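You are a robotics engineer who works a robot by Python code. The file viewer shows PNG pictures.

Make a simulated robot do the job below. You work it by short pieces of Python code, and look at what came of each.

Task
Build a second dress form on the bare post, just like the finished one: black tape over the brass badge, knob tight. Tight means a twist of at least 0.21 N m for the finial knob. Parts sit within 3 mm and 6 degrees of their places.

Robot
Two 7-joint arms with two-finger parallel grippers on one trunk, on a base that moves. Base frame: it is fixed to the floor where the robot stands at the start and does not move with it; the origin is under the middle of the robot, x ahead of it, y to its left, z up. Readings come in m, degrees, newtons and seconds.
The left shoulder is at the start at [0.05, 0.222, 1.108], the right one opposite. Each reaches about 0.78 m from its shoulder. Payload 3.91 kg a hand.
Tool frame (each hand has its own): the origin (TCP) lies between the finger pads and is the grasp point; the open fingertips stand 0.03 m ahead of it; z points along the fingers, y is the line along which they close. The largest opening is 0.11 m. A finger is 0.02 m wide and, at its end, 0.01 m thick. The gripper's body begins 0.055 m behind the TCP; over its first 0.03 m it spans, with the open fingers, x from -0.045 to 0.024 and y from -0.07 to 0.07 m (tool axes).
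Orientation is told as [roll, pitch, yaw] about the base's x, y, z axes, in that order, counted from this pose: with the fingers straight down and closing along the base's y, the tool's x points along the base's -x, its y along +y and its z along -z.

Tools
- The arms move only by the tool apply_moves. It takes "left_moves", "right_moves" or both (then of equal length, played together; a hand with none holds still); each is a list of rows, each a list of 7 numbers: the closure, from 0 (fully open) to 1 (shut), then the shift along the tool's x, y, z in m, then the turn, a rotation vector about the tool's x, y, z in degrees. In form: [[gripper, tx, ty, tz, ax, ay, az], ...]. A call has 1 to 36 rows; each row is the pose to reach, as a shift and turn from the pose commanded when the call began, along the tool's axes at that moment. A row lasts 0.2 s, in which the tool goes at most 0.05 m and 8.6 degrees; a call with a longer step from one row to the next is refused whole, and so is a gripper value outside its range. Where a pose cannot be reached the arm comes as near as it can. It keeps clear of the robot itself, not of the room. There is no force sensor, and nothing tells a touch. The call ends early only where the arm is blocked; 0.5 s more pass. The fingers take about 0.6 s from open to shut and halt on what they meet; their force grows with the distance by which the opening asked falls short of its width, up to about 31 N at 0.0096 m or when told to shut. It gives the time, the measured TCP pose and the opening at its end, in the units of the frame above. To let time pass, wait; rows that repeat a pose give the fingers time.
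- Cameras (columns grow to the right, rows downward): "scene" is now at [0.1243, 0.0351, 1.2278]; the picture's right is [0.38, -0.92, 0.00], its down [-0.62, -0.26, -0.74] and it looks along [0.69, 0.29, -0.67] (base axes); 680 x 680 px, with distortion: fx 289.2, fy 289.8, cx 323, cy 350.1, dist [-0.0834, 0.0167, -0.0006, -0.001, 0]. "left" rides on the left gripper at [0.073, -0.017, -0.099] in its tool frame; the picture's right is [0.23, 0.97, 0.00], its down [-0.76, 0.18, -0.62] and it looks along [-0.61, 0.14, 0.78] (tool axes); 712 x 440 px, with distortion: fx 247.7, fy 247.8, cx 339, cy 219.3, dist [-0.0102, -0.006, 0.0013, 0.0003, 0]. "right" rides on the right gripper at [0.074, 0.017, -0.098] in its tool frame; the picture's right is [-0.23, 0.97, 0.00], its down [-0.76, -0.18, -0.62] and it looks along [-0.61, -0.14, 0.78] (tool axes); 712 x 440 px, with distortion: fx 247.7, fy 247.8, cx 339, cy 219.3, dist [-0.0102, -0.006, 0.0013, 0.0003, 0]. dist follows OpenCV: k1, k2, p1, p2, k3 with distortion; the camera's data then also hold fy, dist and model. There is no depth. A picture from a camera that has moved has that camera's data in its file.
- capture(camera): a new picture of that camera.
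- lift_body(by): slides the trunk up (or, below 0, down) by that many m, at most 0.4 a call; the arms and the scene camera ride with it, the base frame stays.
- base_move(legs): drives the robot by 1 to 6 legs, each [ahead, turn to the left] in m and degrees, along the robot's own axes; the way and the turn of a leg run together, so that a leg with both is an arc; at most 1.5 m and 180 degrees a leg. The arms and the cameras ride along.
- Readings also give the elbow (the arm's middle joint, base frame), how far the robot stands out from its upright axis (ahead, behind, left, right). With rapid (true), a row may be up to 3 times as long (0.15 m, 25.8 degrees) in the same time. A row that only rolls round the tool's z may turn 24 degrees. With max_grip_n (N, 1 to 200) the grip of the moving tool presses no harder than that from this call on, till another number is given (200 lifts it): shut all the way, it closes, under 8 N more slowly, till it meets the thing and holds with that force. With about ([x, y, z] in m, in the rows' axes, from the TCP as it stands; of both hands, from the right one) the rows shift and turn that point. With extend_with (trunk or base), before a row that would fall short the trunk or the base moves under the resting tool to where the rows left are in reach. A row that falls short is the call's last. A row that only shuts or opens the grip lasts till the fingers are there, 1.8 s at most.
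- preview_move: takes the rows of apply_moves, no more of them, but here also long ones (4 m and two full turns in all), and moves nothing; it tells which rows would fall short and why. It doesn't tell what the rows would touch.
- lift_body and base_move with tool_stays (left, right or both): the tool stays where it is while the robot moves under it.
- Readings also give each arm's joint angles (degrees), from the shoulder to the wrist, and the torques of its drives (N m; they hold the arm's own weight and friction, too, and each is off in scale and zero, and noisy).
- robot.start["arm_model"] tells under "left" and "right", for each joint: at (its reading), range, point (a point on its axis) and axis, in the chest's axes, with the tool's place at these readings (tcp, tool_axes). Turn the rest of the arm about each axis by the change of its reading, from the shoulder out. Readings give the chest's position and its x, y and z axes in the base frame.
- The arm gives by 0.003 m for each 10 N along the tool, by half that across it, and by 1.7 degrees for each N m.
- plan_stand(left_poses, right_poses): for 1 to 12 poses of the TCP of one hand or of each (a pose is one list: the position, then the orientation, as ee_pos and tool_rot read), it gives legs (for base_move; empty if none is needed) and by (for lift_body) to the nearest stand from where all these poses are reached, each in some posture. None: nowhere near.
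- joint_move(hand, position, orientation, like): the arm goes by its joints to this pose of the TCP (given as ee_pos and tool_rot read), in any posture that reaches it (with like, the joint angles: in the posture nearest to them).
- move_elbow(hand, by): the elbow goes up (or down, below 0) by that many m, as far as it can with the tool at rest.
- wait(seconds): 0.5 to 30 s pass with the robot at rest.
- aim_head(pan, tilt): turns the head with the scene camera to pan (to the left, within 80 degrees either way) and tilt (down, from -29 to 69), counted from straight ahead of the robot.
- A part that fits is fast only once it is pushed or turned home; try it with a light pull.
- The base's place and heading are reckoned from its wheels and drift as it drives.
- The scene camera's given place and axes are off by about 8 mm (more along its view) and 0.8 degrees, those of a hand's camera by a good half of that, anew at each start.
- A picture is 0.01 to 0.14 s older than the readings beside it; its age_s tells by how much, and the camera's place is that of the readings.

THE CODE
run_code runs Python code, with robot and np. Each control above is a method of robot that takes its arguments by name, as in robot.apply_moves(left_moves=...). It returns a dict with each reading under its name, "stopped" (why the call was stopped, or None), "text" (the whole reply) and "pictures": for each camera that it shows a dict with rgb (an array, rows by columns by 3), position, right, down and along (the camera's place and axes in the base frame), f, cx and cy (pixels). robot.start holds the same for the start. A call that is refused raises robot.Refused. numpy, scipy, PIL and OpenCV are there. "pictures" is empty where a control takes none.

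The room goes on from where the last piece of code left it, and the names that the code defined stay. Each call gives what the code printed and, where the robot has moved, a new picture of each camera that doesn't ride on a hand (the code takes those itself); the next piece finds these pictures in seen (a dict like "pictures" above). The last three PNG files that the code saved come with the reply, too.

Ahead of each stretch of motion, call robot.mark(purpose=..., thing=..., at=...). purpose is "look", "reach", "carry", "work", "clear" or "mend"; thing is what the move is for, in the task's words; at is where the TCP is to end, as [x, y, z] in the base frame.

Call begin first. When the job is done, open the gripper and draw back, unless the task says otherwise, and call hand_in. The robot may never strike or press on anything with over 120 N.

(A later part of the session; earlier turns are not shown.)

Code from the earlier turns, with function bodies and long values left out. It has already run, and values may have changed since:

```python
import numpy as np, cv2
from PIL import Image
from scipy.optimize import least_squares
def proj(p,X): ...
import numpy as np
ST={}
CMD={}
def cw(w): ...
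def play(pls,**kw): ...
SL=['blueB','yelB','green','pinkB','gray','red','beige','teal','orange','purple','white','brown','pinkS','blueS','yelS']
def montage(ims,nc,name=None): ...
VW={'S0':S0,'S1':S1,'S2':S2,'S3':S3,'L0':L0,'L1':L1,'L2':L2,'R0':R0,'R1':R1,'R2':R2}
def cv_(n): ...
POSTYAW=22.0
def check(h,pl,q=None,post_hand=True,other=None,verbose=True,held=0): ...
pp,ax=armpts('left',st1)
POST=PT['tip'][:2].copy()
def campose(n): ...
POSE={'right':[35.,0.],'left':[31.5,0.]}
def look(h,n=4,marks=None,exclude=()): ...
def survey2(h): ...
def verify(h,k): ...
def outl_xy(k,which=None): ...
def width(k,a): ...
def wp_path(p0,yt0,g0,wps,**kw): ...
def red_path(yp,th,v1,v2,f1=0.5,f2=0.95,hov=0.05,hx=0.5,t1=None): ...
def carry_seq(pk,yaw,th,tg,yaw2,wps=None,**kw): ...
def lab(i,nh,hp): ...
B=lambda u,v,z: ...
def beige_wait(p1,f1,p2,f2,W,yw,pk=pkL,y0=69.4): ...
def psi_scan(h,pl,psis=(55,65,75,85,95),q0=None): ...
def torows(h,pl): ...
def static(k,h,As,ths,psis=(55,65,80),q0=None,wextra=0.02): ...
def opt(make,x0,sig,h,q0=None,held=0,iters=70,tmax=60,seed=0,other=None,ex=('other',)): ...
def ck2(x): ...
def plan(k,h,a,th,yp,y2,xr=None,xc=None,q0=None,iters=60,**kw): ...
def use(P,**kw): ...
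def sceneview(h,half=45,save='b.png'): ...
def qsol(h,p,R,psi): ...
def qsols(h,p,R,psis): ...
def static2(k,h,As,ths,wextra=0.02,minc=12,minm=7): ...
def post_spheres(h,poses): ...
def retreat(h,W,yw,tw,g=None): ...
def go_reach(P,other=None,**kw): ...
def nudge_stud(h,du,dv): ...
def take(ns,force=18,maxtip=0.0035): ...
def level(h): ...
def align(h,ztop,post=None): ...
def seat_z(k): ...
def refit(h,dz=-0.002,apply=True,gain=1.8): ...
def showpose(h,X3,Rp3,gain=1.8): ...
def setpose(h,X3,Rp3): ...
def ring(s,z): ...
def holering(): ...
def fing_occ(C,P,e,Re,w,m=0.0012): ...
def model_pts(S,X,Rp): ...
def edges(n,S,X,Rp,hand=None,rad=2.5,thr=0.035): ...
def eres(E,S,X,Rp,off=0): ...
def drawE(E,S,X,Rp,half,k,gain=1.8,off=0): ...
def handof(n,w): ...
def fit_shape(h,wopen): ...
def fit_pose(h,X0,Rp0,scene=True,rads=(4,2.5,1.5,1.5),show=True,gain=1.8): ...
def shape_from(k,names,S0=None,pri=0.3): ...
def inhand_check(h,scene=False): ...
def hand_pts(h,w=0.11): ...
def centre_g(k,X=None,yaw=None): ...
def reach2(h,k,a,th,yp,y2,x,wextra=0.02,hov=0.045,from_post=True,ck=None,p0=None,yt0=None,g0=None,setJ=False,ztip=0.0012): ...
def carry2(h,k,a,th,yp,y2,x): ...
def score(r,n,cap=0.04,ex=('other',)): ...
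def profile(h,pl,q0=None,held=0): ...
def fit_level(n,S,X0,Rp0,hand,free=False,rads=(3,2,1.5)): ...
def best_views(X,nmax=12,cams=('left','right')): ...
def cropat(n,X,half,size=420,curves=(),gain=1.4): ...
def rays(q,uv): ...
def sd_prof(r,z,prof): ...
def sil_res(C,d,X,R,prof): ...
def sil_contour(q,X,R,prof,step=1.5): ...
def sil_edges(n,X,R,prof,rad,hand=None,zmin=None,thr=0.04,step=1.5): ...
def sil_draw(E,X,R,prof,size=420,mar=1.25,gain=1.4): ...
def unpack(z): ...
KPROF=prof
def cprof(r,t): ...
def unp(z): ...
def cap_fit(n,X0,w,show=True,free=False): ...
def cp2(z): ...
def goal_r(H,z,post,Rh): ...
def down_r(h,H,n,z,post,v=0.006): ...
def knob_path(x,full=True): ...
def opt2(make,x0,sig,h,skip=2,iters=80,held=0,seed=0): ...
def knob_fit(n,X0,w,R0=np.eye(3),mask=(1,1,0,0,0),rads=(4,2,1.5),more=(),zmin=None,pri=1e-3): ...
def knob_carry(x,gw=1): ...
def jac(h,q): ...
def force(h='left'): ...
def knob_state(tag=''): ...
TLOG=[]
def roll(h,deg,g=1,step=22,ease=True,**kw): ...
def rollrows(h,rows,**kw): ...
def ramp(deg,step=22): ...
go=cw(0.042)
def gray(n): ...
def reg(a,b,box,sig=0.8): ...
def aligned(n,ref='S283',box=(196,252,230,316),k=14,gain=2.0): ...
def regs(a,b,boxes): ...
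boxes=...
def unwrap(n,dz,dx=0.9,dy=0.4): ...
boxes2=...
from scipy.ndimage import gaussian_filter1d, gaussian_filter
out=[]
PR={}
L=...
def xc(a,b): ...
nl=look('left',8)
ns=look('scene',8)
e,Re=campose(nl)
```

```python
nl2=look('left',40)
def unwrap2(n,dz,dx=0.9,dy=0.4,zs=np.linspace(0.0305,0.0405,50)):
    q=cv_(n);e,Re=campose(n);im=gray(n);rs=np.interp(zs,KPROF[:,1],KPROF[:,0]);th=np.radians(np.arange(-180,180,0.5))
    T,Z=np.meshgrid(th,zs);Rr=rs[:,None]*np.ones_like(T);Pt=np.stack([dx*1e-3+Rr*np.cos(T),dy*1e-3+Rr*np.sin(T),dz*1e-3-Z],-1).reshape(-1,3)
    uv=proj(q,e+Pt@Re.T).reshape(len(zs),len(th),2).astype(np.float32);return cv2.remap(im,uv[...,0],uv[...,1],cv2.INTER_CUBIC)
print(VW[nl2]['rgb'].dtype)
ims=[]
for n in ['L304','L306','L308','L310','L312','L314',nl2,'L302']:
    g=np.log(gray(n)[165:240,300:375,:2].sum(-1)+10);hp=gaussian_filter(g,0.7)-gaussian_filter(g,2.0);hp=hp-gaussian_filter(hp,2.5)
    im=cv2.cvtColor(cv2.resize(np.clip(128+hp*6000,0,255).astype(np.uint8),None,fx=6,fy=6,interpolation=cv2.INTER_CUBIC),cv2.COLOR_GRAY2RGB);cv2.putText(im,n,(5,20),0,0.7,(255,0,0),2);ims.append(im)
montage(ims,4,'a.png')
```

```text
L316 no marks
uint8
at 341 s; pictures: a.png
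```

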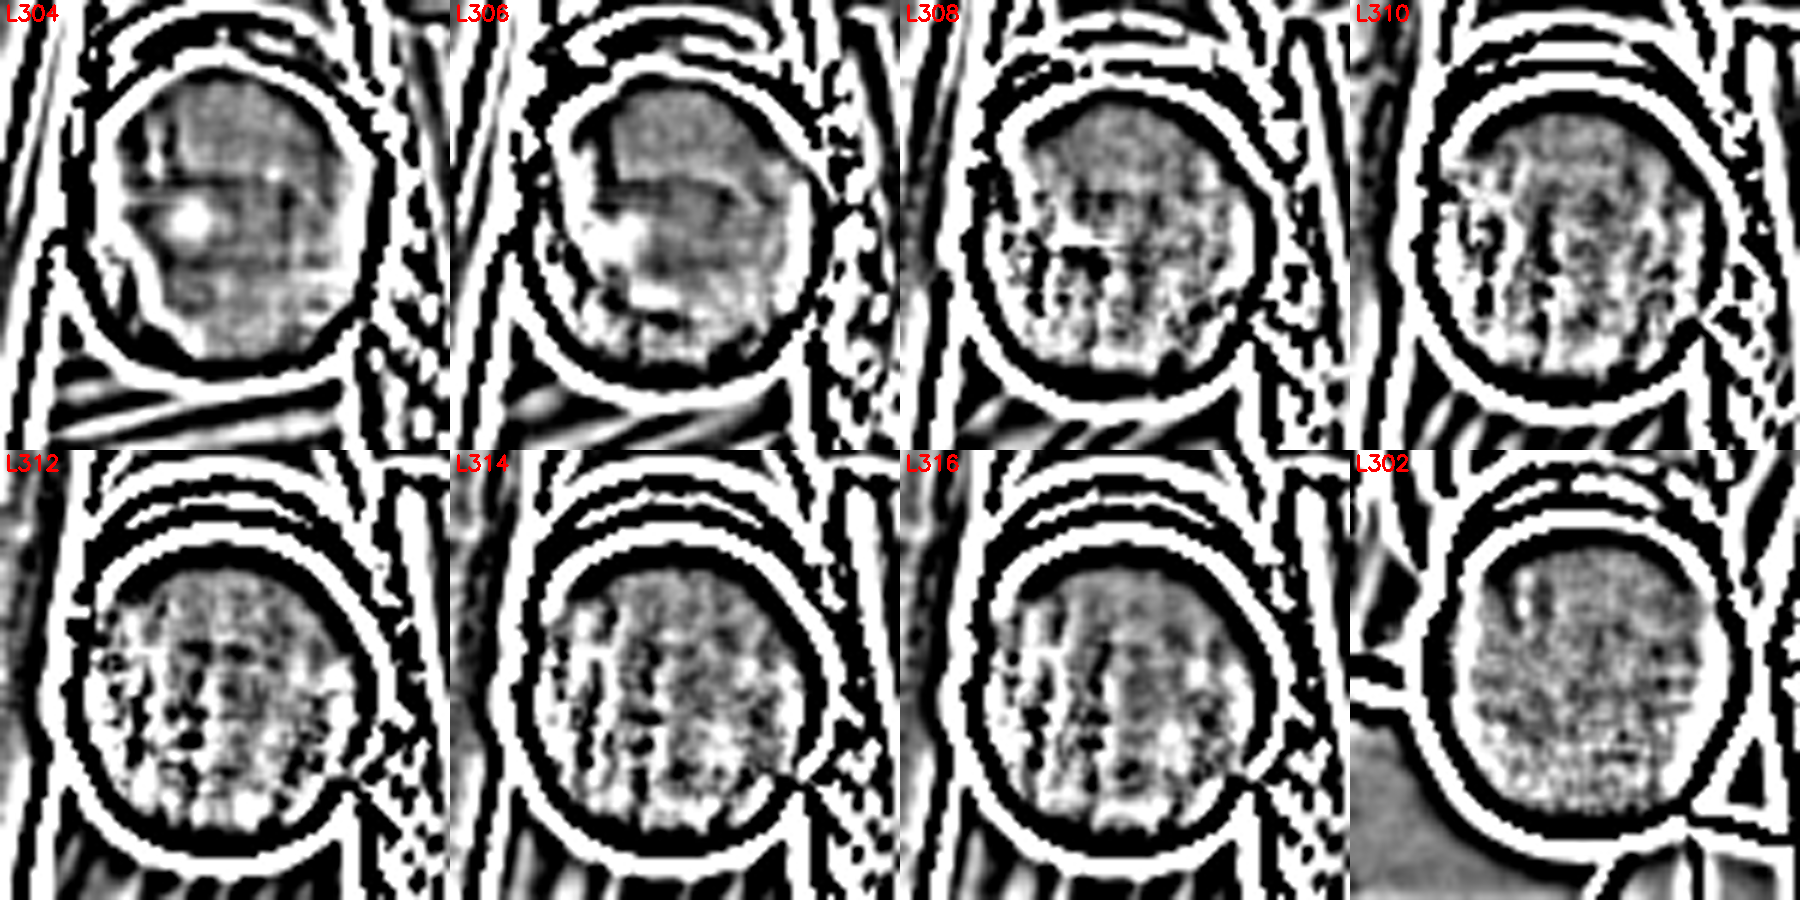

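```python
robot.mark(purpose='work',thing='finial knob: regrip for the last twist',at=[0.4873,0.3531,1.1855])
rows=[(1,-0.002,0),(go,-0.002,0)]+[(go,-0.002-0.002*s,-60*s) for s in ramp(60)]
r=rollrows('left',rows)
nl=look('left',12);ns=look('scene',8);e,Re=campose(nl);print(e.round(4))
print(list(boxes2));print(ns,*regs('S311',ns,boxes2.values()))
X,R,ims=knob_fit(nl,np.r_[POST,1.1525],ST['left_gripper_width'],np.eye(3),mask=(1,1,1,0,0),pri=0.05,rads=(3,2,1.5),zmin=0.012);t=Re.T@(X-e)*1e3
def grain(n,dz,dx,dy):
    U=unwrap(n,dz,dx,dy);g=np.log(U[...,0]+U[...,1]+8);hp=gaussian_filter(g,(2,1.5))-gaussian_filter(g,(2,8))
    hp=hp-gaussian_filter1d(hp,8,axis=1);p=hp[28:62].mean(0);PR[n]=p
    im=cv2.cvtColor(cv2.resize(np.clip(128+hp[:,80:380]*9000,0,255).astype(np.uint8),None,fx=4,fy=2),cv2.COLOR_GRAY2RGB)
    for a in range(-70,70,10): cv2.putText(im,str(a),((a+80)*8-10,160),0,0.45,(255,0,0),1)
    cv2.putText(im,n,(5,20),0,0.6,(255,255,0),2);return im
Image.fromarray(np.vstack([grain('L302',33.2,0.9,1.2),grain('L304',33.4,0.9,0.4),grain(nl,t[2],t[0],t[1])])).save('b.png')
montage([ims[0],cropat(ns,np.r_[POST,1.05],110,700,[],gain=1.4)],2,'a.png')
```

```text
left t 342.7 p [0.487  0.3533 1.1868] rpy [0.1, 0.5, -12.0] w 0.0418 err mm [-0.3  0.2  1.3] deg [0.03 0.36 0.  ] 
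   q [121.5, 29.4, -99.7, 106.9, 118.0, -88.7, 31.4] tq [10.23, 0.32, 6.03, -1.77, 0.11, 0.0, -0.04] elb [0.2672, 0.539, 1.3752] chest [0.2096, 0.092, 1.2387] stop None
L317 no marks
S318 no marks
[0.4874 0.3537 1.1868]
['pinkcloth', 'tray corner', 'base right', 'base left', 'badge', 'tape low', 'tape mid', 'tape top']
S318 [0.13 0.02] [0.12 0.13] [0.88 0.27] [0.87 0.17] [-0.08 -0.02] [0.54 0.08] [0.65 0.06] [1.07 0.38]
L317 knob [0.4869 0.3546 1.1531] shift [-0.43  1.75  0.59] tilt [0. 0.] other views [] in tool [ 0.4  0.8 33.7] pts [128] med 0.29
at 343 s; pictures: scene, b.png, a.png
```

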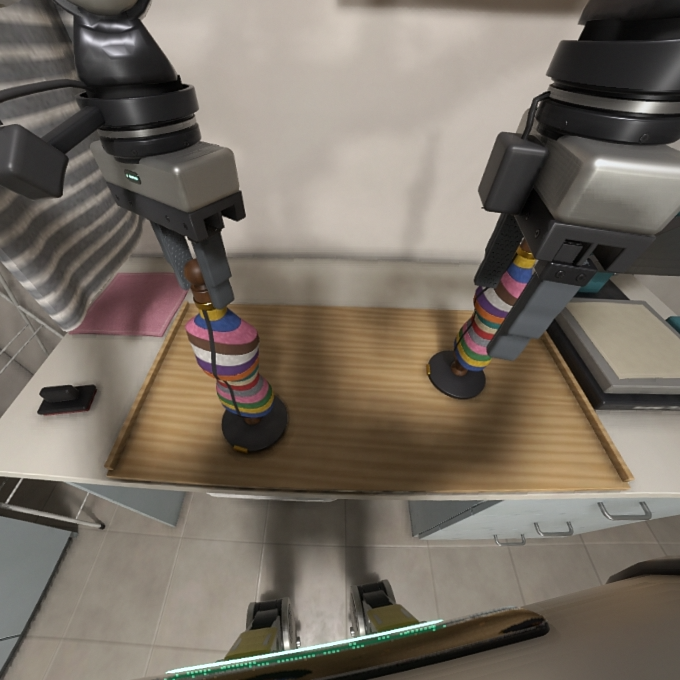

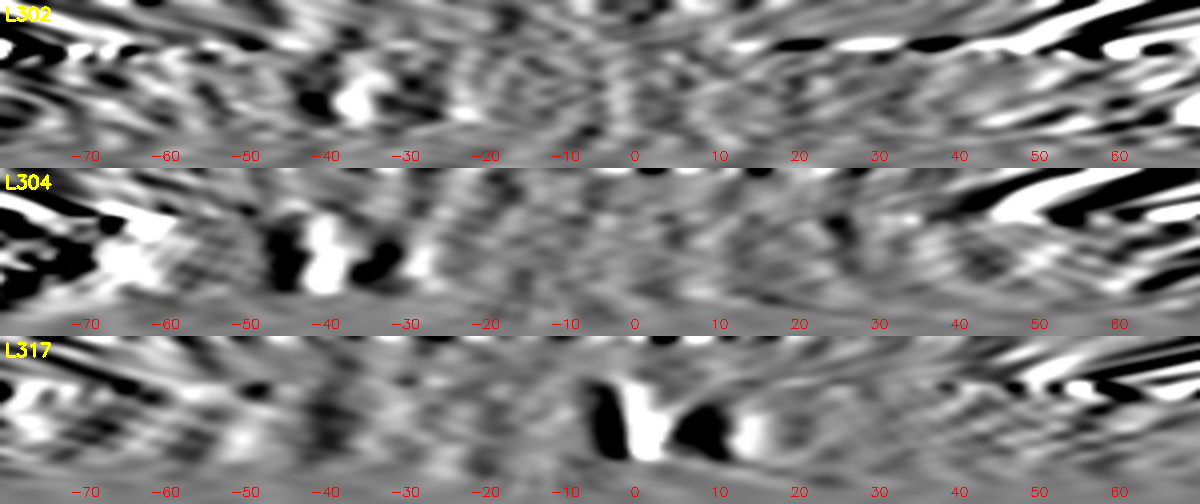

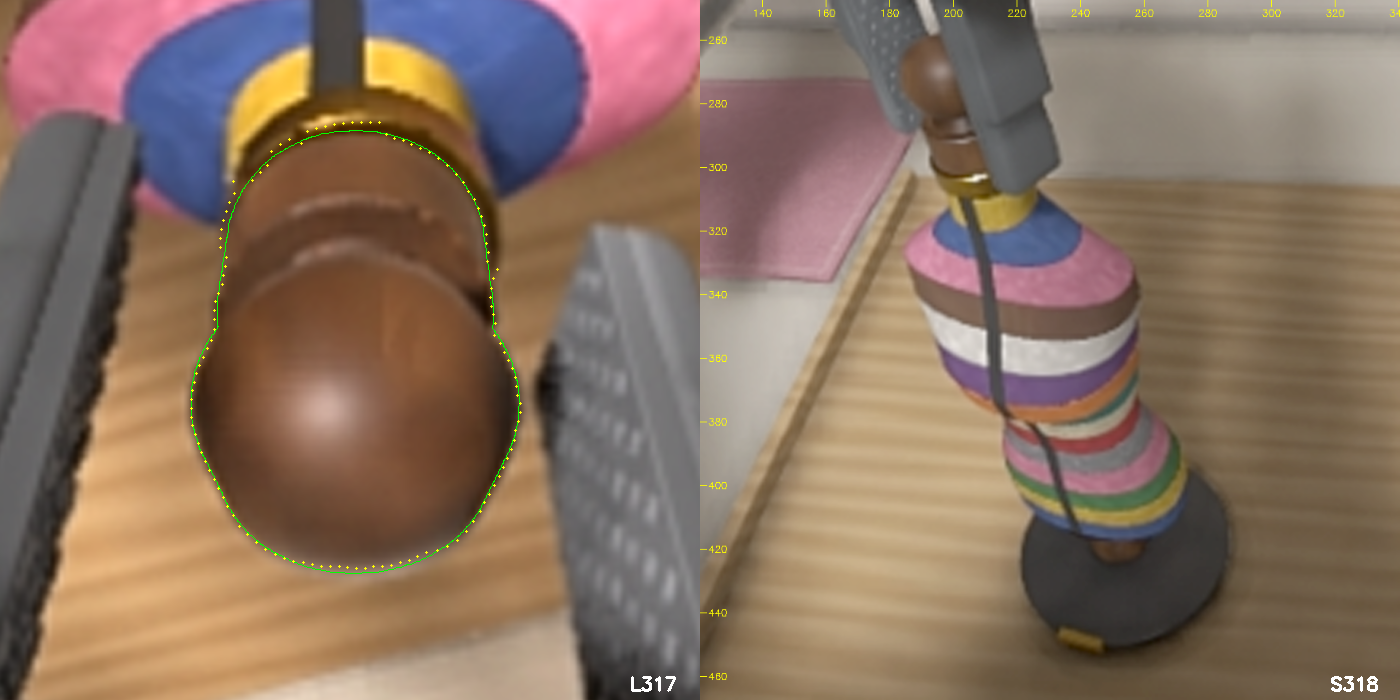

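```python
robot.mark(purpose='work',thing='finial knob: last twist',at=[0.4873,0.3531,1.1855])
TQ0=np.array(ST['left_joint torques'])
r=rollrows('left',[(1,0,0)])
nl1=look('left',12);ns1=look('scene',8)
r=rollrows('left',[(1,0,3),(1,0,6)])
print(TLOG[-3:]);force()
nl=look('left',12);ns=look('scene',8);e,Re=campose(nl);print(e.round(4))
print(list(boxes2))
for n in (ns1,ns): print(n,*regs('S318',n,boxes2.values()))
Image.fromarray(np.vstack([grain('L317',33.5,0.9,0.8),grain(nl1,33.5,0.9,0.4),grain(nl,33.5,0.9,0.4)])).save('b.png')
print(sorted(xc(nl1,nl),key=lambda t:-t[1])[:3])
montage([cropat(nl,np.r_[POST,1.165],45,700,[],gain=1.4),cropat(ns,np.r_[POST,1.05],110,700,[],gain=1.4)],2,'a.png')
```

```text
left t 343.2 p [0.4867 0.3535 1.1871] rpy [0.1, 0.5, -12.0] w 0.0259 err mm [-0.6  0.4  1.6] deg [0.03 0.36 0.  ] 
   q [121.5, 29.3, -99.7, 106.9, 118.0, -88.8, 31.4] tq [9.46, -0.37, 6.09, -2.21, 0.19, 0.54, 0.01] elb [0.2672, 0.539, 1.3752] chest [0.2093, 0.0924, 1.2387] stop None
L319 no marks
S320 no marks
left t 344.0 p [0.4883 0.3529 1.1868] rpy [0.3, 0.0, -17.6] w 0.0265 err mm [ 1.  -0.2  1.3] deg [ 0.11 -0.2   0.4 ] 
   q [120.7, 29.6, -98.6, 107.2, 117.2, -89.3, 26.3] tq [8.63, -0.2, 5.47, -0.89, 0.24, 0.01, -0.28] elb [0.2703, 0.5379, 1.3705] chest [0.2096, 0.0919, 1.2387] stop None
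[(-12, 0.62, -0.04, -0.0, 1.1868), (-12, 1, 0.01, -0.0, 1.1871), (-18, 1, -0.28, -0.4, 1.1868)]
hand pushes with (N) [-0.4 -0.6 -3.8] twist -0.24 dtq [-1.6  -0.52 -0.56  0.88  0.13  0.01 -0.24]
L321 no marks
S322 no marks
[0.4878 0.3533 1.1872]
['pinkcloth', 'tray corner', 'base right', 'base left', 'badge', 'tape low', 'tape mid', 'tape top']
S320 [ 0.05 -0.05] [ 0.01 -0.01] [0.01 0.01] [ 0.06 -0.  ] [0.17 0.02] [ 0.1  -0.02] [ 0.24 -0.04] [ 0.29 -0.06]
S322 [-0.12  0.04] [-0.11  0.07] [0.38 0.04] [0.38 0.13] [-0.88 -0.28] [-0.08 -0.04] [-0.2 -0.3] [ 0.25 -0.06]
[(-2.5, 0.97), (-3.0, 0.96), (-2.0, 0.9)]
at 344 s; pictures: scene, b.png, a.png
```

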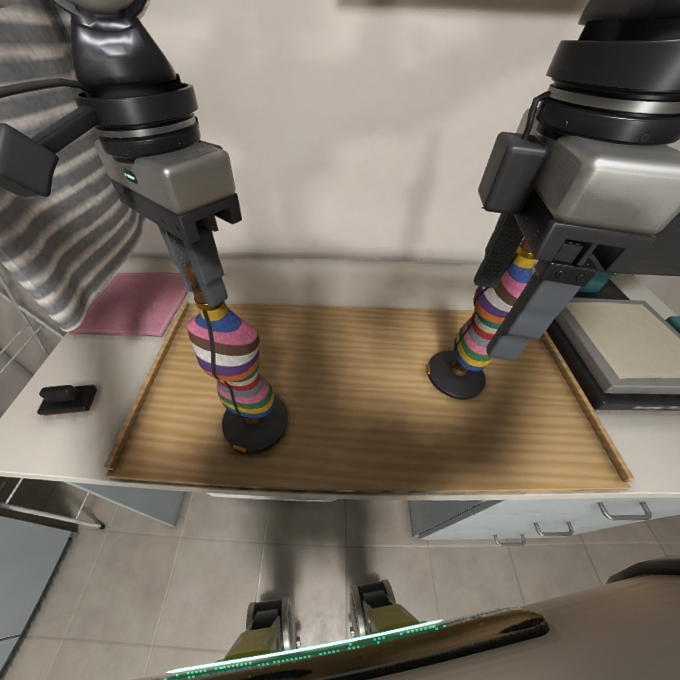

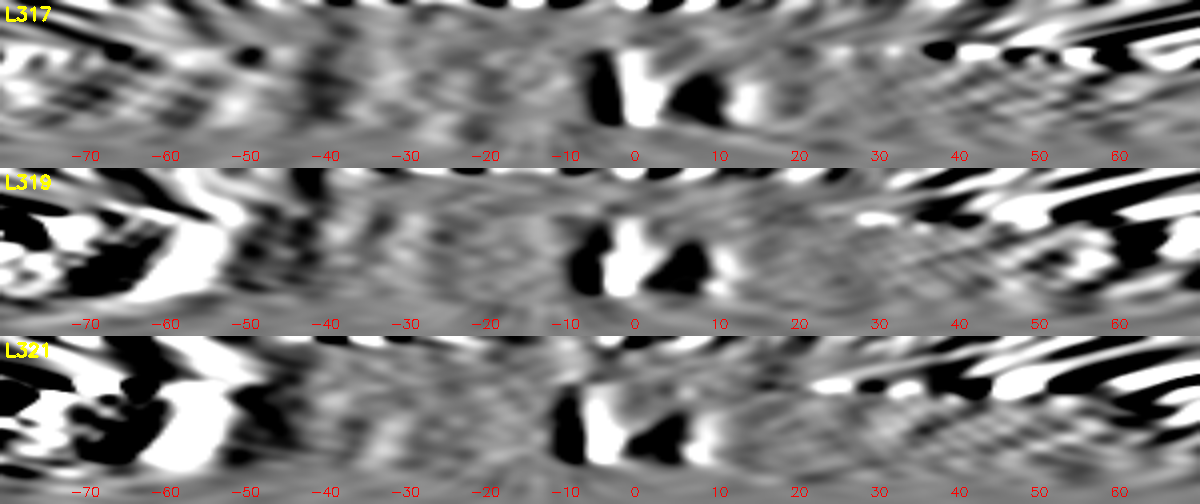

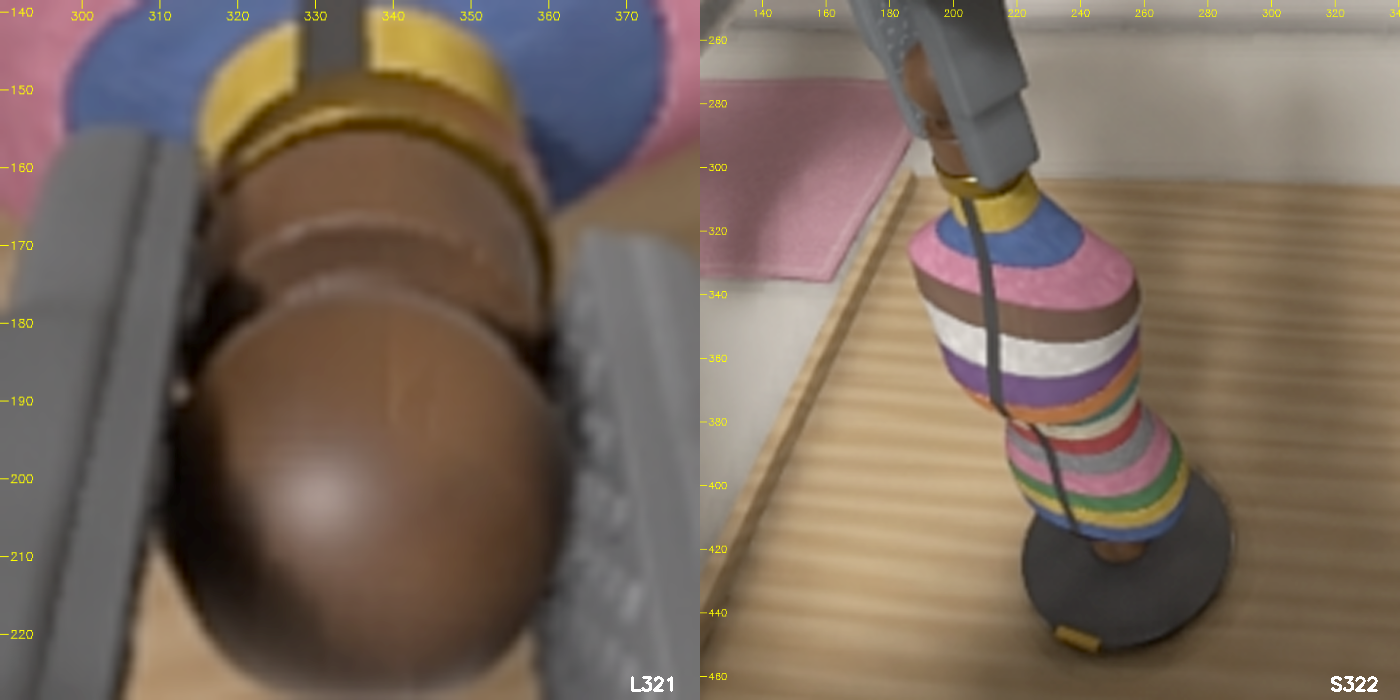

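```python
W=B(0.505,0.32,1.245);print(W,CMD['left'][0],POSE['left'])
p0=CMD['left'][0];y0,t0=POSE['left'];g2=cw(0.06)
pl=[(CMD['left'][0],CMD['left'][1],cw(0.045))]+wp_path(p0,(y0,t0),cw(0.045),[((*p0[:2],1.25),y0,t0,g2),(W,-35,0,0.3)],blend=0.015)
for p,R,g in pl: print(p.round(4),round(g,2),round(float(np.hypot(*(p[:2]-POST))),4))
print(robot.preview_move(left_moves=torows('left',pl))['text'][:300])
```

```text
[0.3568 0.4797 1.245 ] [0.4873 0.3531 1.1855] [np.float64(-18.0), 0]
[0.4873 0.3531 1.1855] 0.59 0.0002
[0.4873 0.3531 1.1974] 0.57 0.0002
[0.4873 0.3531 1.2314] 0.49 0.0002
[0.4729 0.3671 1.2494] 0.44 0.0203
[0.4451 0.394  1.2484] 0.4 0.059
[0.4174 0.4209 1.2473] 0.37 0.0976
[0.3896 0.4479 1.2463] 0.34 0.1363
[0.3653 0.4715 1.2453] 0.31 0.1702
[0.3568 0.4797 1.245 ] 0.3 0.182
every row is in reach
at 344 s; pictures: scene
```

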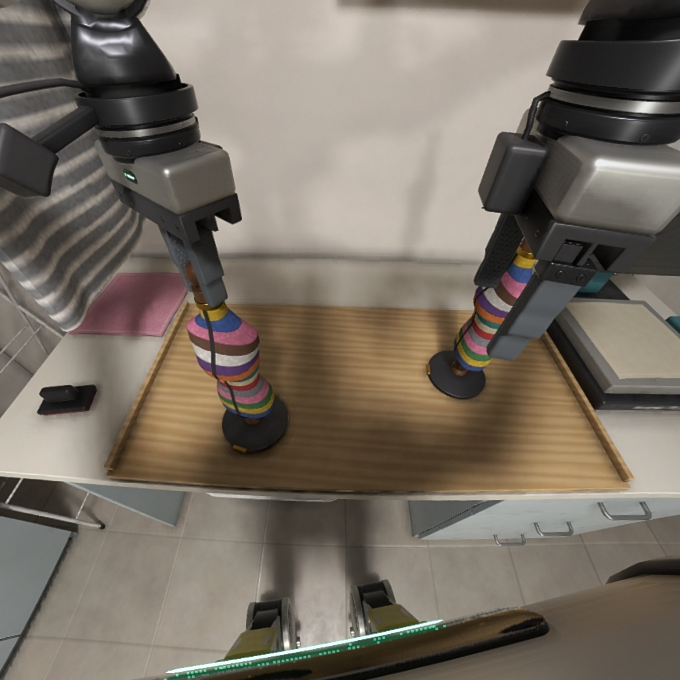

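```python
pl=[(CMD['left'][0],CMD['left'][1],cw(0.045))]+wp_path(p0,(y0,t0),cw(0.045),[((*p0[:2],1.25),y0,t0,g2),(W,-46,0,0.3)],blend=0.015)
i=[k for k,(p,R,g) in enumerate(pl) if np.hypot(*(p[:2]-POST))<0.002][-1];pl[i]=(np.r_[pl[i][0][:2],1.239],pl[i][1],pl[i][2])
print([ (p.round(3).tolist(),round(g,2)) for p,R,g in pl])
c=check('left',pl[i+1:]);print(c[1] if c else None)
if c is not None and min(v[0] for k,v in c[1].items() if k!='other')>0.015:
    robot.mark(purpose='clear',thing='finial knob: let go and draw back',at=[float(x) for x in W])
    r=play({'left':pl})
    ns=look('scene',12);nl=look('left',6);nr=look('right',6)
    montage([cropat(ns,np.r_[POST,1.06],120,800,[],gain=1.3),cropat(ns,np.array([0.7345,0.0366,1.04]),90,800,[],gain=1.3)],2,'a.png')
    Image.fromarray(np.vstack([VW[nl]['rgb'],VW[nr]['rgb']])).save('b.png')
```

```text
[([0.487, 0.353, 1.186], 0.59), ([0.487, 0.353, 1.197], np.float64(0.57)), ([0.487, 0.353, 1.239], np.float64(0.49)), ([0.473, 0.367, 1.249], np.float64(0.44)), ([0.445, 0.394, 1.248], np.float64(0.4)), ([0.417, 0.421, 1.247], np.float64(0.37)), ([0.39, 0.448, 1.246], np.float64(0.34)), ([0.365, 0.471, 1.245], np.float64(0.31)), ([0.357, 0.48, 1.245], np.float64(0.3))]
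left 6 rows; end q [ 138.   62. -105.  117.  122. -104.  -21.] psi 87 jm [ 32.  55.  42.  27.  41.  11. 151.] {'shirt/hand': (59, 5)}
{'form/hand': (np.float64(0.3721304241598585), 0), 'form/arm': (np.float64(0.44522334386555634), 0), 'shirt/hand': (np.float64(0.05869836722427572), 5), 'shirt/arm': (np.float64(0.09573483199444141), 5), 'press/hand': (np.float64(0.6526355881431821), 0), 'press/arm': (np.float64(0.6910166203551441), 0), 'post/arm': (np.float64(0.23595670591268716), 0), 'stack/hand': (np.float64(0.07025960985388942), 0), 'stack/arm': (np.float64(0.2489061561272695), 0), 'other': (np.float64(0.16416424680338063), 0), 'post/hand': (np.float64(0.07155507638436912), 1)}
left t 346.8 p [0.3547 0.4793 1.2474] rpy [0.1, -0.1, -46.0] w 0.0768 err mm [-2.1 -0.4  2.4] deg [-0.   -0.14  0.  ] 
   q [126.4, 62.3, -90.6, 116.5, 120.5, -109.7, -17.9] tq [7.11, -3.25, 5.32, -1.63, 0.16, 0.02, 0.06] elb [0.1121, 0.589, 1.3275] chest [0.21, 0.0925, 1.2366] stop None
S323 no marks
L324 no marks
R325 no marks
at 347 s; pictures: scene, a.png, b.png
```

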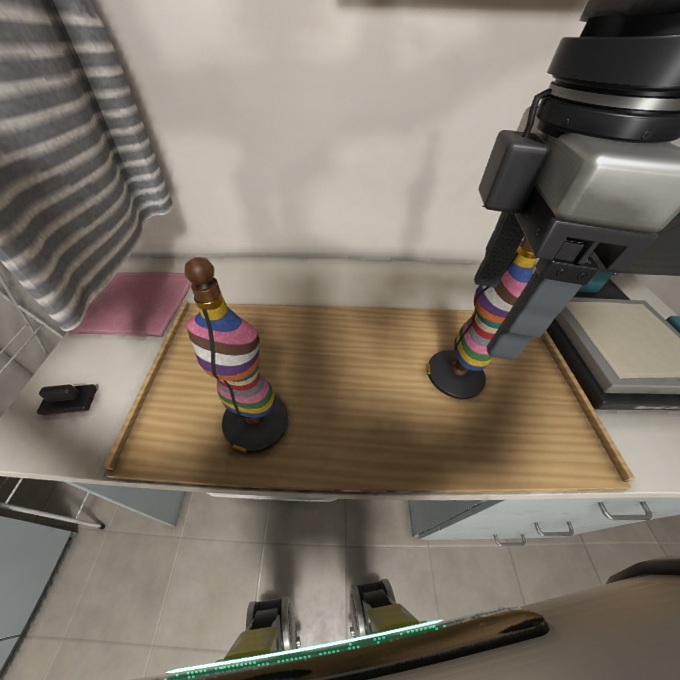

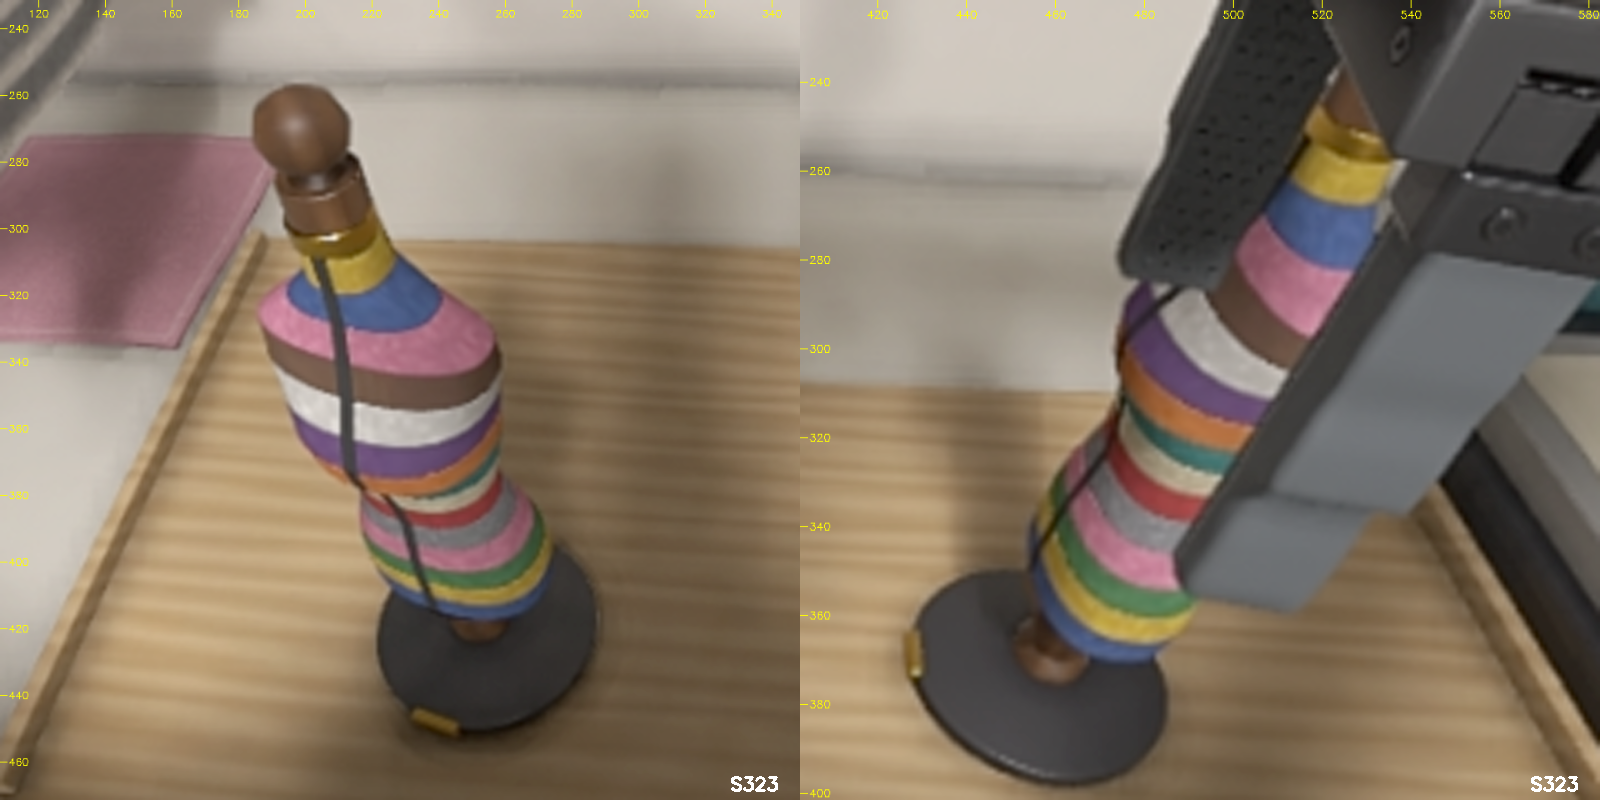

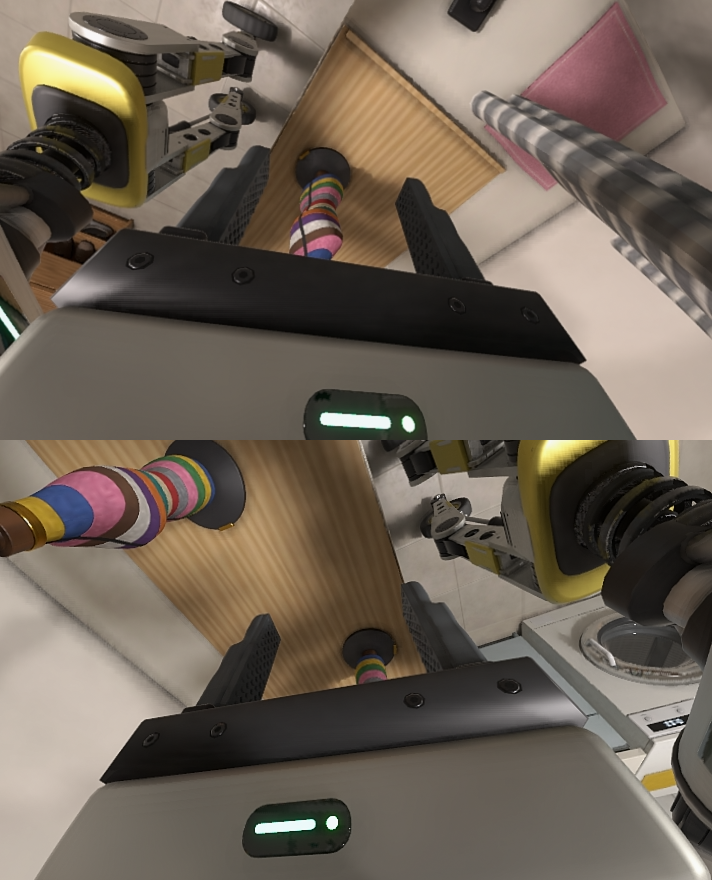

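```python
print(type(SL), SL if not isinstance(SL,dict) else {k:SL[k] for k in list(SL)[:2]})
import types
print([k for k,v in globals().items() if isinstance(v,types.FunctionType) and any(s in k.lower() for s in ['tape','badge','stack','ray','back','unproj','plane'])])
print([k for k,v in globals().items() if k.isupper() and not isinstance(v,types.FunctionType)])
montage([cropat('L324',np.r_[POST,1.0],70,800,[],gain=1.5),cropat('S323',np.r_[POST,1.0],85,800,[],gain=1.5)],2,'a.png')
```

```text
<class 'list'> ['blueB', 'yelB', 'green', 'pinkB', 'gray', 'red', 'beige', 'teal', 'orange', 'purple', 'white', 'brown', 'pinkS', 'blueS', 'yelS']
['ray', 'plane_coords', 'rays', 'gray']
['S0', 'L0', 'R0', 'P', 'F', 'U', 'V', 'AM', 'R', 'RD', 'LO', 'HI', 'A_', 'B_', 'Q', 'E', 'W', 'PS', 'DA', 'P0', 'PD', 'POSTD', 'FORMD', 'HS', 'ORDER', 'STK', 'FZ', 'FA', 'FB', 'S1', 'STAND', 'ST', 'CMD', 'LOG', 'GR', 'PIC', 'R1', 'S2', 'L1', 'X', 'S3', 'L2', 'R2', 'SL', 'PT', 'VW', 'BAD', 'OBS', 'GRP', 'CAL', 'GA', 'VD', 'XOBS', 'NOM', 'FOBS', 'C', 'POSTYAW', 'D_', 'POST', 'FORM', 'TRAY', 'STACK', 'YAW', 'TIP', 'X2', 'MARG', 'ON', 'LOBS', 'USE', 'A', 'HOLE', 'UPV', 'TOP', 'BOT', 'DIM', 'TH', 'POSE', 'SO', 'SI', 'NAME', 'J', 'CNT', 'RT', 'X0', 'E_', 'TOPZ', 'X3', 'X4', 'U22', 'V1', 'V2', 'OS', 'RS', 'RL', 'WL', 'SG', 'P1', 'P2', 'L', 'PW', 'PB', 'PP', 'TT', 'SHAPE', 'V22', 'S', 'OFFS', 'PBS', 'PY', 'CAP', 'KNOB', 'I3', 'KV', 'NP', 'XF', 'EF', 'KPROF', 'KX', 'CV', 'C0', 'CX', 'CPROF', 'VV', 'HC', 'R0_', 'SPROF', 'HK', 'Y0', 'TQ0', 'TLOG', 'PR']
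at 347 s; pictures: a.png
```

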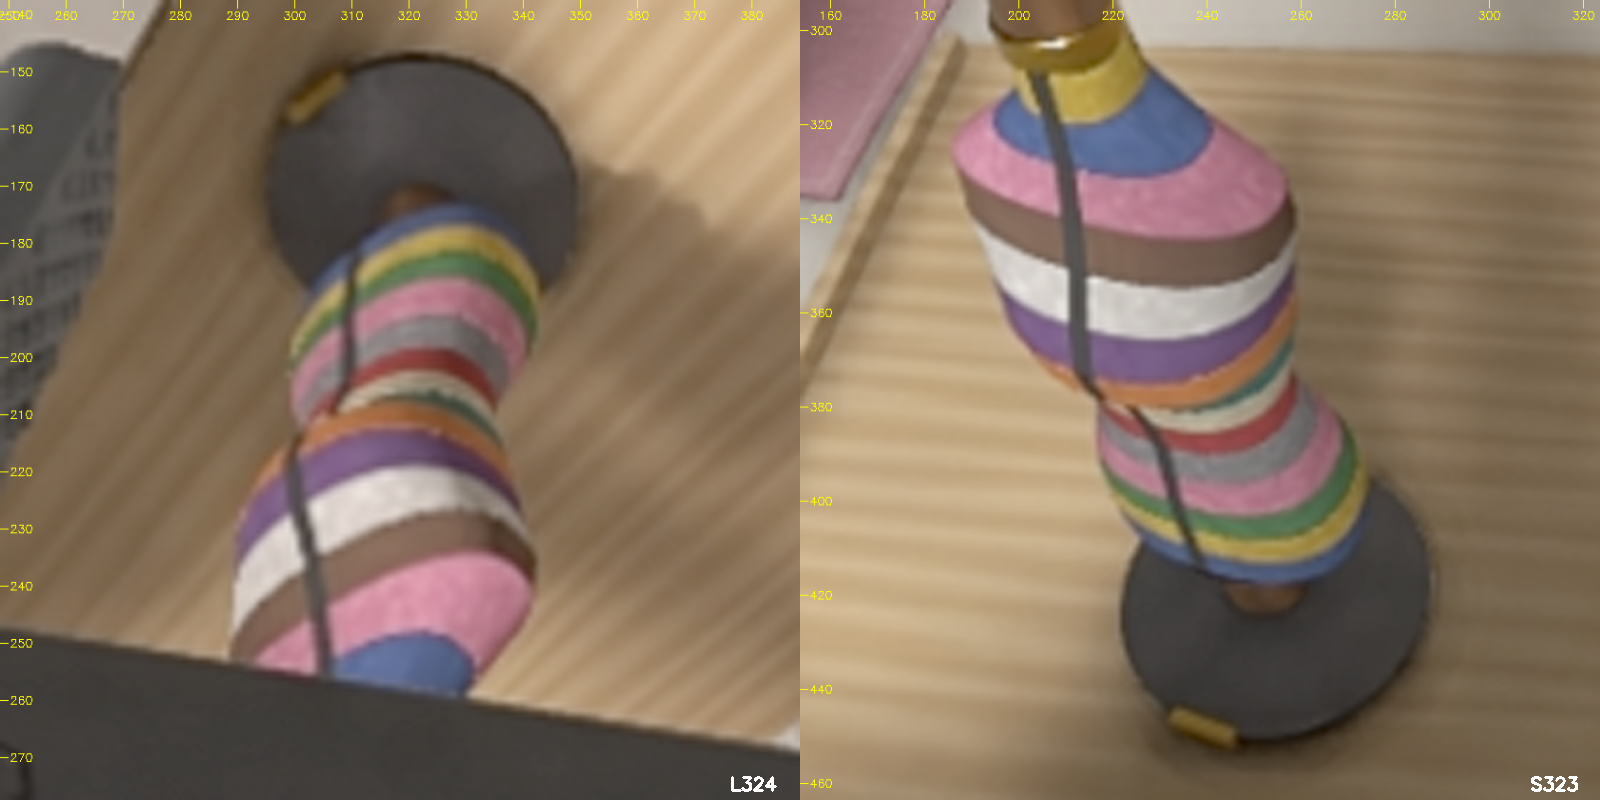

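```python
qL,qS=cv_('L324'),cv_('S323')
def org(q,X,half):
    u,v=proj(q,X)[0].round().astype(int);return max(0,u-half),max(0,v-half)
oL=org(qL,np.r_[POST,1.0],70);oS=org(qS,np.r_[POST,1.0],85)
fL=lambda x,y:np.array([oL[0]+(x+.5)*140/800-.5,oL[1]+(y+.5)*140/800-.5]);fS=lambda x,y:np.array([oS[0]+(x-800+.5)*170/800-.5,oS[1]+(y+.5)*170/800-.5])
def tri2(a,b):
    s=least_squares(lambda X:np.r_[proj(qL,X)[0]-fL(*a),proj(qS,X)[0]-fS(*b)],np.r_[POST,1.0]);return s.x,np.abs(s.fun).max()
pts={'base':((422,200),(1277,597)),'badge':((317,97),(1204,727)),'yel/blue':((353,262),(1192,552)),'green/yel':((350,283),(1184,530)),'pink/green':((349,307),(1177,505)),'grey/pink':((349,345),(1168,468)),'red/grey':((346,378),(1155,440)),'purple/orange':((292,455),(1085,374)),'white/purple':((297,512),(1078,330)),'brown/white':((307,570),(1077,277)),'pink/brown':((317,627),(1072,217))}
T={k:tri2(*v) for k,v in pts.items()}
for k,(X,e) in T.items():
    d=X[:2]-T['base'][0][:2];d2=X[:2]-POST;print(k,X.round(4),round(e,2),'r',round(np.hypot(*d)*1e3,1),'az',round(np.degrees(np.arctan2(d[1],d[0])),1),'az about old post',round(np.degrees(np.arctan2(d2[1],d2[0])),1))
print(POSTYAW,POST)
# same-view check: rotation of badge and tape since before the knob seated
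def onz(q,uv,z):
    s=least_squares(lambda p:proj(q,np.r_[p,z])[0]-uv,POST);return s.x
def goldc(n,box):
    x0,y0,x1,y1=box;im=gray(n)[y0:y1,x0:x1];w=np.clip((im[...,0]-im[...,2])/(im[...,0]+1)-0.55,0,None)*im[...,0];yy,xx=np.mgrid[y0:y1,x0:x1];return np.array([(w*xx).sum(),(w*yy).sum()])/w.sum()
zb=T['badge'][0][2]
for n,box in [('S299',(236,443,260,457)),('S323',(227,441,251,456))]:
    uv=goldc(n,box);p=onz(cv_(n),uv,zb);print(n,uv.round(2),p.round(4),round(np.degrees(np.arctan2(*(p-POST)[::-1])),1))
print('base shift px',regs('S299','S323',[boxes['base right'],boxes['tray corner']]))
```

```text
base [0.4868 0.3527 0.8709] 0.03 r 0.0 az 0.0 az about old post -167.1
badge [0.4315 0.3475 0.877 ] 0.1 r 55.6 az -174.6 az about old post -174.5
yel/blue [0.46   0.3508 0.9535] 0.13 r 26.9 az -175.9 az about old post -175.7
green/yel [0.4606 0.3509 0.9662] 0.32 r 26.3 az -176.0 az about old post -175.8
pink/green [0.4621 0.3511 0.9787] 0.47 r 24.8 az -176.1 az about old post -175.9
grey/pink [0.4647 0.3511 0.9962] 0.47 r 22.2 az -175.8 az about old post -175.6
red/grey [0.465  0.3512 1.0118] 0.12 r 21.9 az -175.8 az about old post -175.6
purple/orange [0.4525 0.3497 1.0607] 0.47 r 34.4 az -174.9 az about old post -174.8
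white/purple [0.4567 0.3491 1.0762] 0.6 r 30.3 az -173.1 az about old post -173.0
brown/white [0.463  0.3489 1.0905] 1.09 r 24.1 az -170.9 az about old post -170.8
pink/brown [0.4689 0.3496 1.1056] 1.0 r 18.2 az -170.1 az about old post -170.0
22.0 [0.4874 0.3529]
S299 [248.49 451.5 ] [0.4326 0.3309] -158.1
S323 [239.55 449.01] [0.4301 0.3465] -173.6
base shift px [array([ 0.01, -0.32]), array([-0.8 ,  1.25])]
at 347 s; pictures: none, as the robot has not moved
```

```python
from scipy.optimize import brentq
def tapeline(n,v0,v1,ug):
    im=gray(n);out=[];u=ug
    for v in range(v0,v1):
        us=np.arange(int(round(u))-5,int(round(u))+6);row=im[v,us].max(-1);bg=np.linspace(row[:2].mean(),row[-2:].mean(),len(us));w=np.clip((bg-row)/np.maximum(bg-row.min(),1)-0.25,0,None);u=(w*us).sum()/w.sum();out.append((v,u))
    return np.array(out)
res={}
for n,ug in [('S299',208),('S323',204.5)]:
    q=cv_(n);tl=tapeline(n,311,372,ug);res[n]=tl
    # axis from the knob and the base in this picture
    if n=='S323':
        X,R,ims=knob_fit2=None,None,None
    o=[]
    for z,r in [(1.0607,.0344),(1.0762,.0303),(1.0905,.0241),(1.1056,.0182),(1.12,.016),(1.138,.0135)]:
        def f(a):
            uv=proj(q,np.r_[POST+r*np.array([np.cos(np.radians(a)),np.sin(np.radians(a))]),z])[0];return uv[0]-np.interp(uv[1],tl[:,0],tl[:,1])
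        try:o.append(round(brentq(f,-200,-130),1))
        except Exception as e:o.append(None)
    print(n,o)
# hand camera, nearly in the tape's plane, just above the form
n='L317';q=cv_(n);e,Re=campose(n);print('camera azimuth about the post',np.degrees(np.arctan2(*(q['position'][:2]-POST)[::-1])).round(1))
Xk=np.array([0.4869,0.3546])
cs=[]
for a in (-178.3,-172.3,-166.3):
    cs.append(np.array([np.r_[Xk+r*np.array([np.cos(np.radians(a)),np.sin(np.radians(a))]),z] for z,r in [(1.143,.013),(1.13,.014),(1.1056,.0185),(1.0905,.0241),(1.0762,.0303),(1.0607,.0344)]]))
montage([cropat(n,np.r_[POST,1.09],75,900,cs,gain=1.2),cropat(n,np.r_[POST,1.09],75,900,[],gain=1.2)],2,'a.png')
```

```text
S299 [-161.1, -158.5, -158.6, -159.1, -156.3, -152.5]
S323 [-176.9, -174.6, -171.6, -173.3, -168.4, -170.6]
camera azimuth about the post 179.1
at 347 s; pictures: a.png
```

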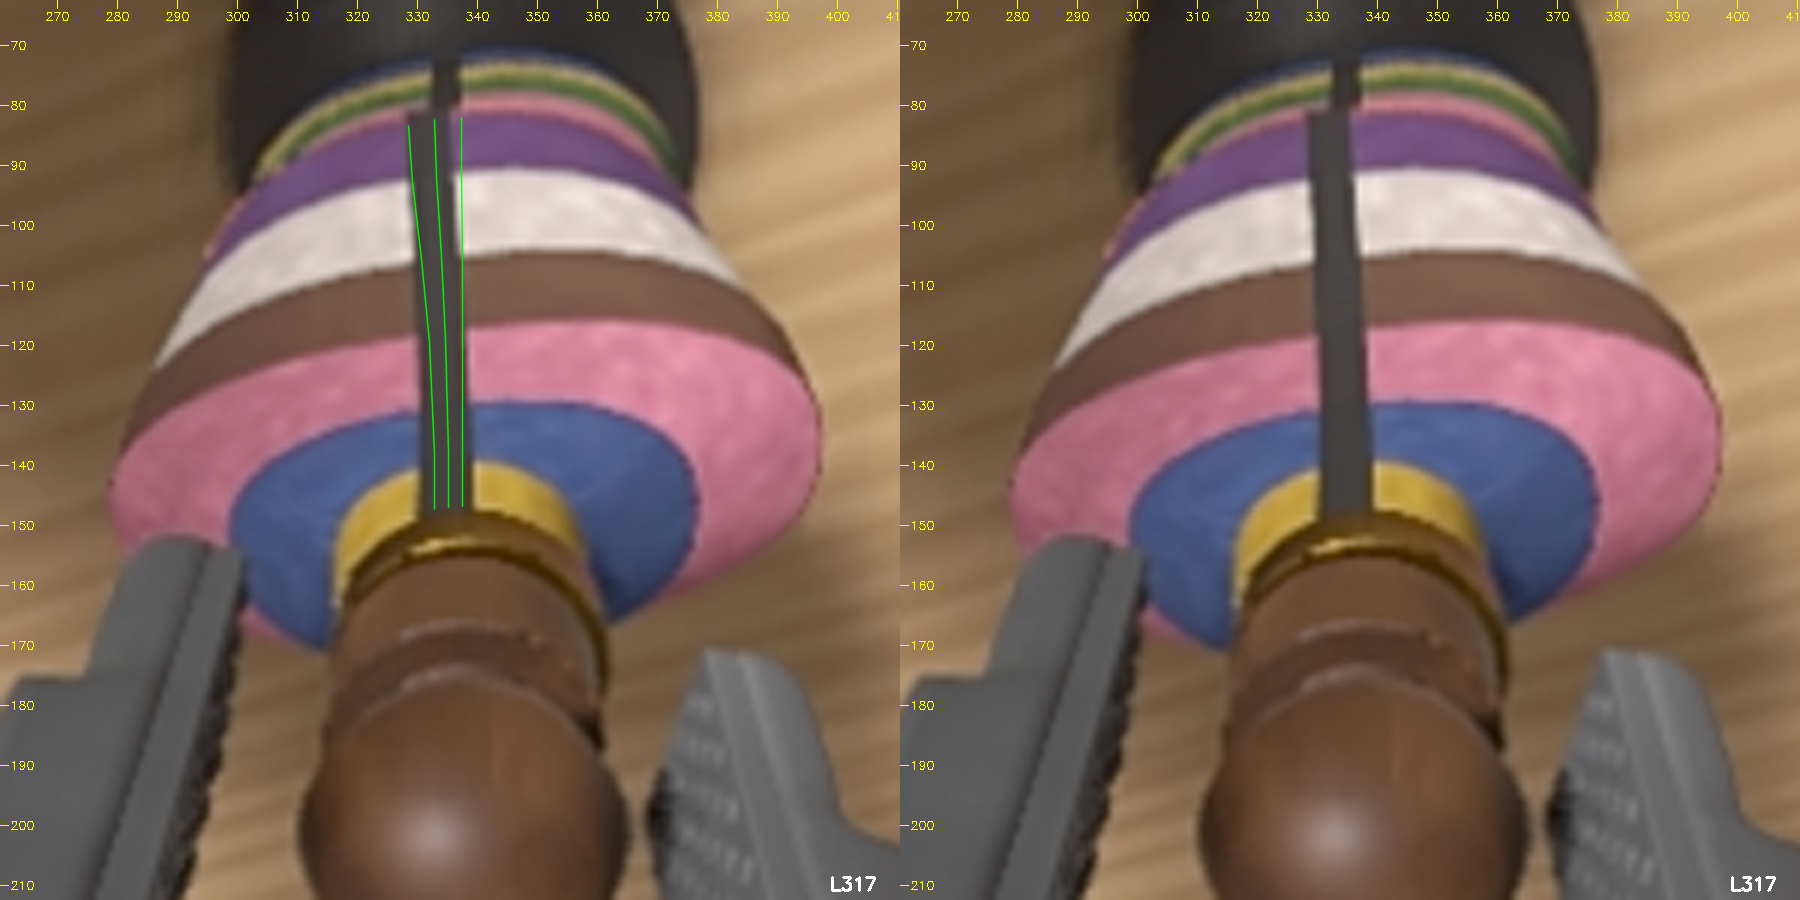

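Request:
hand_in()

```text
Handed in.
```

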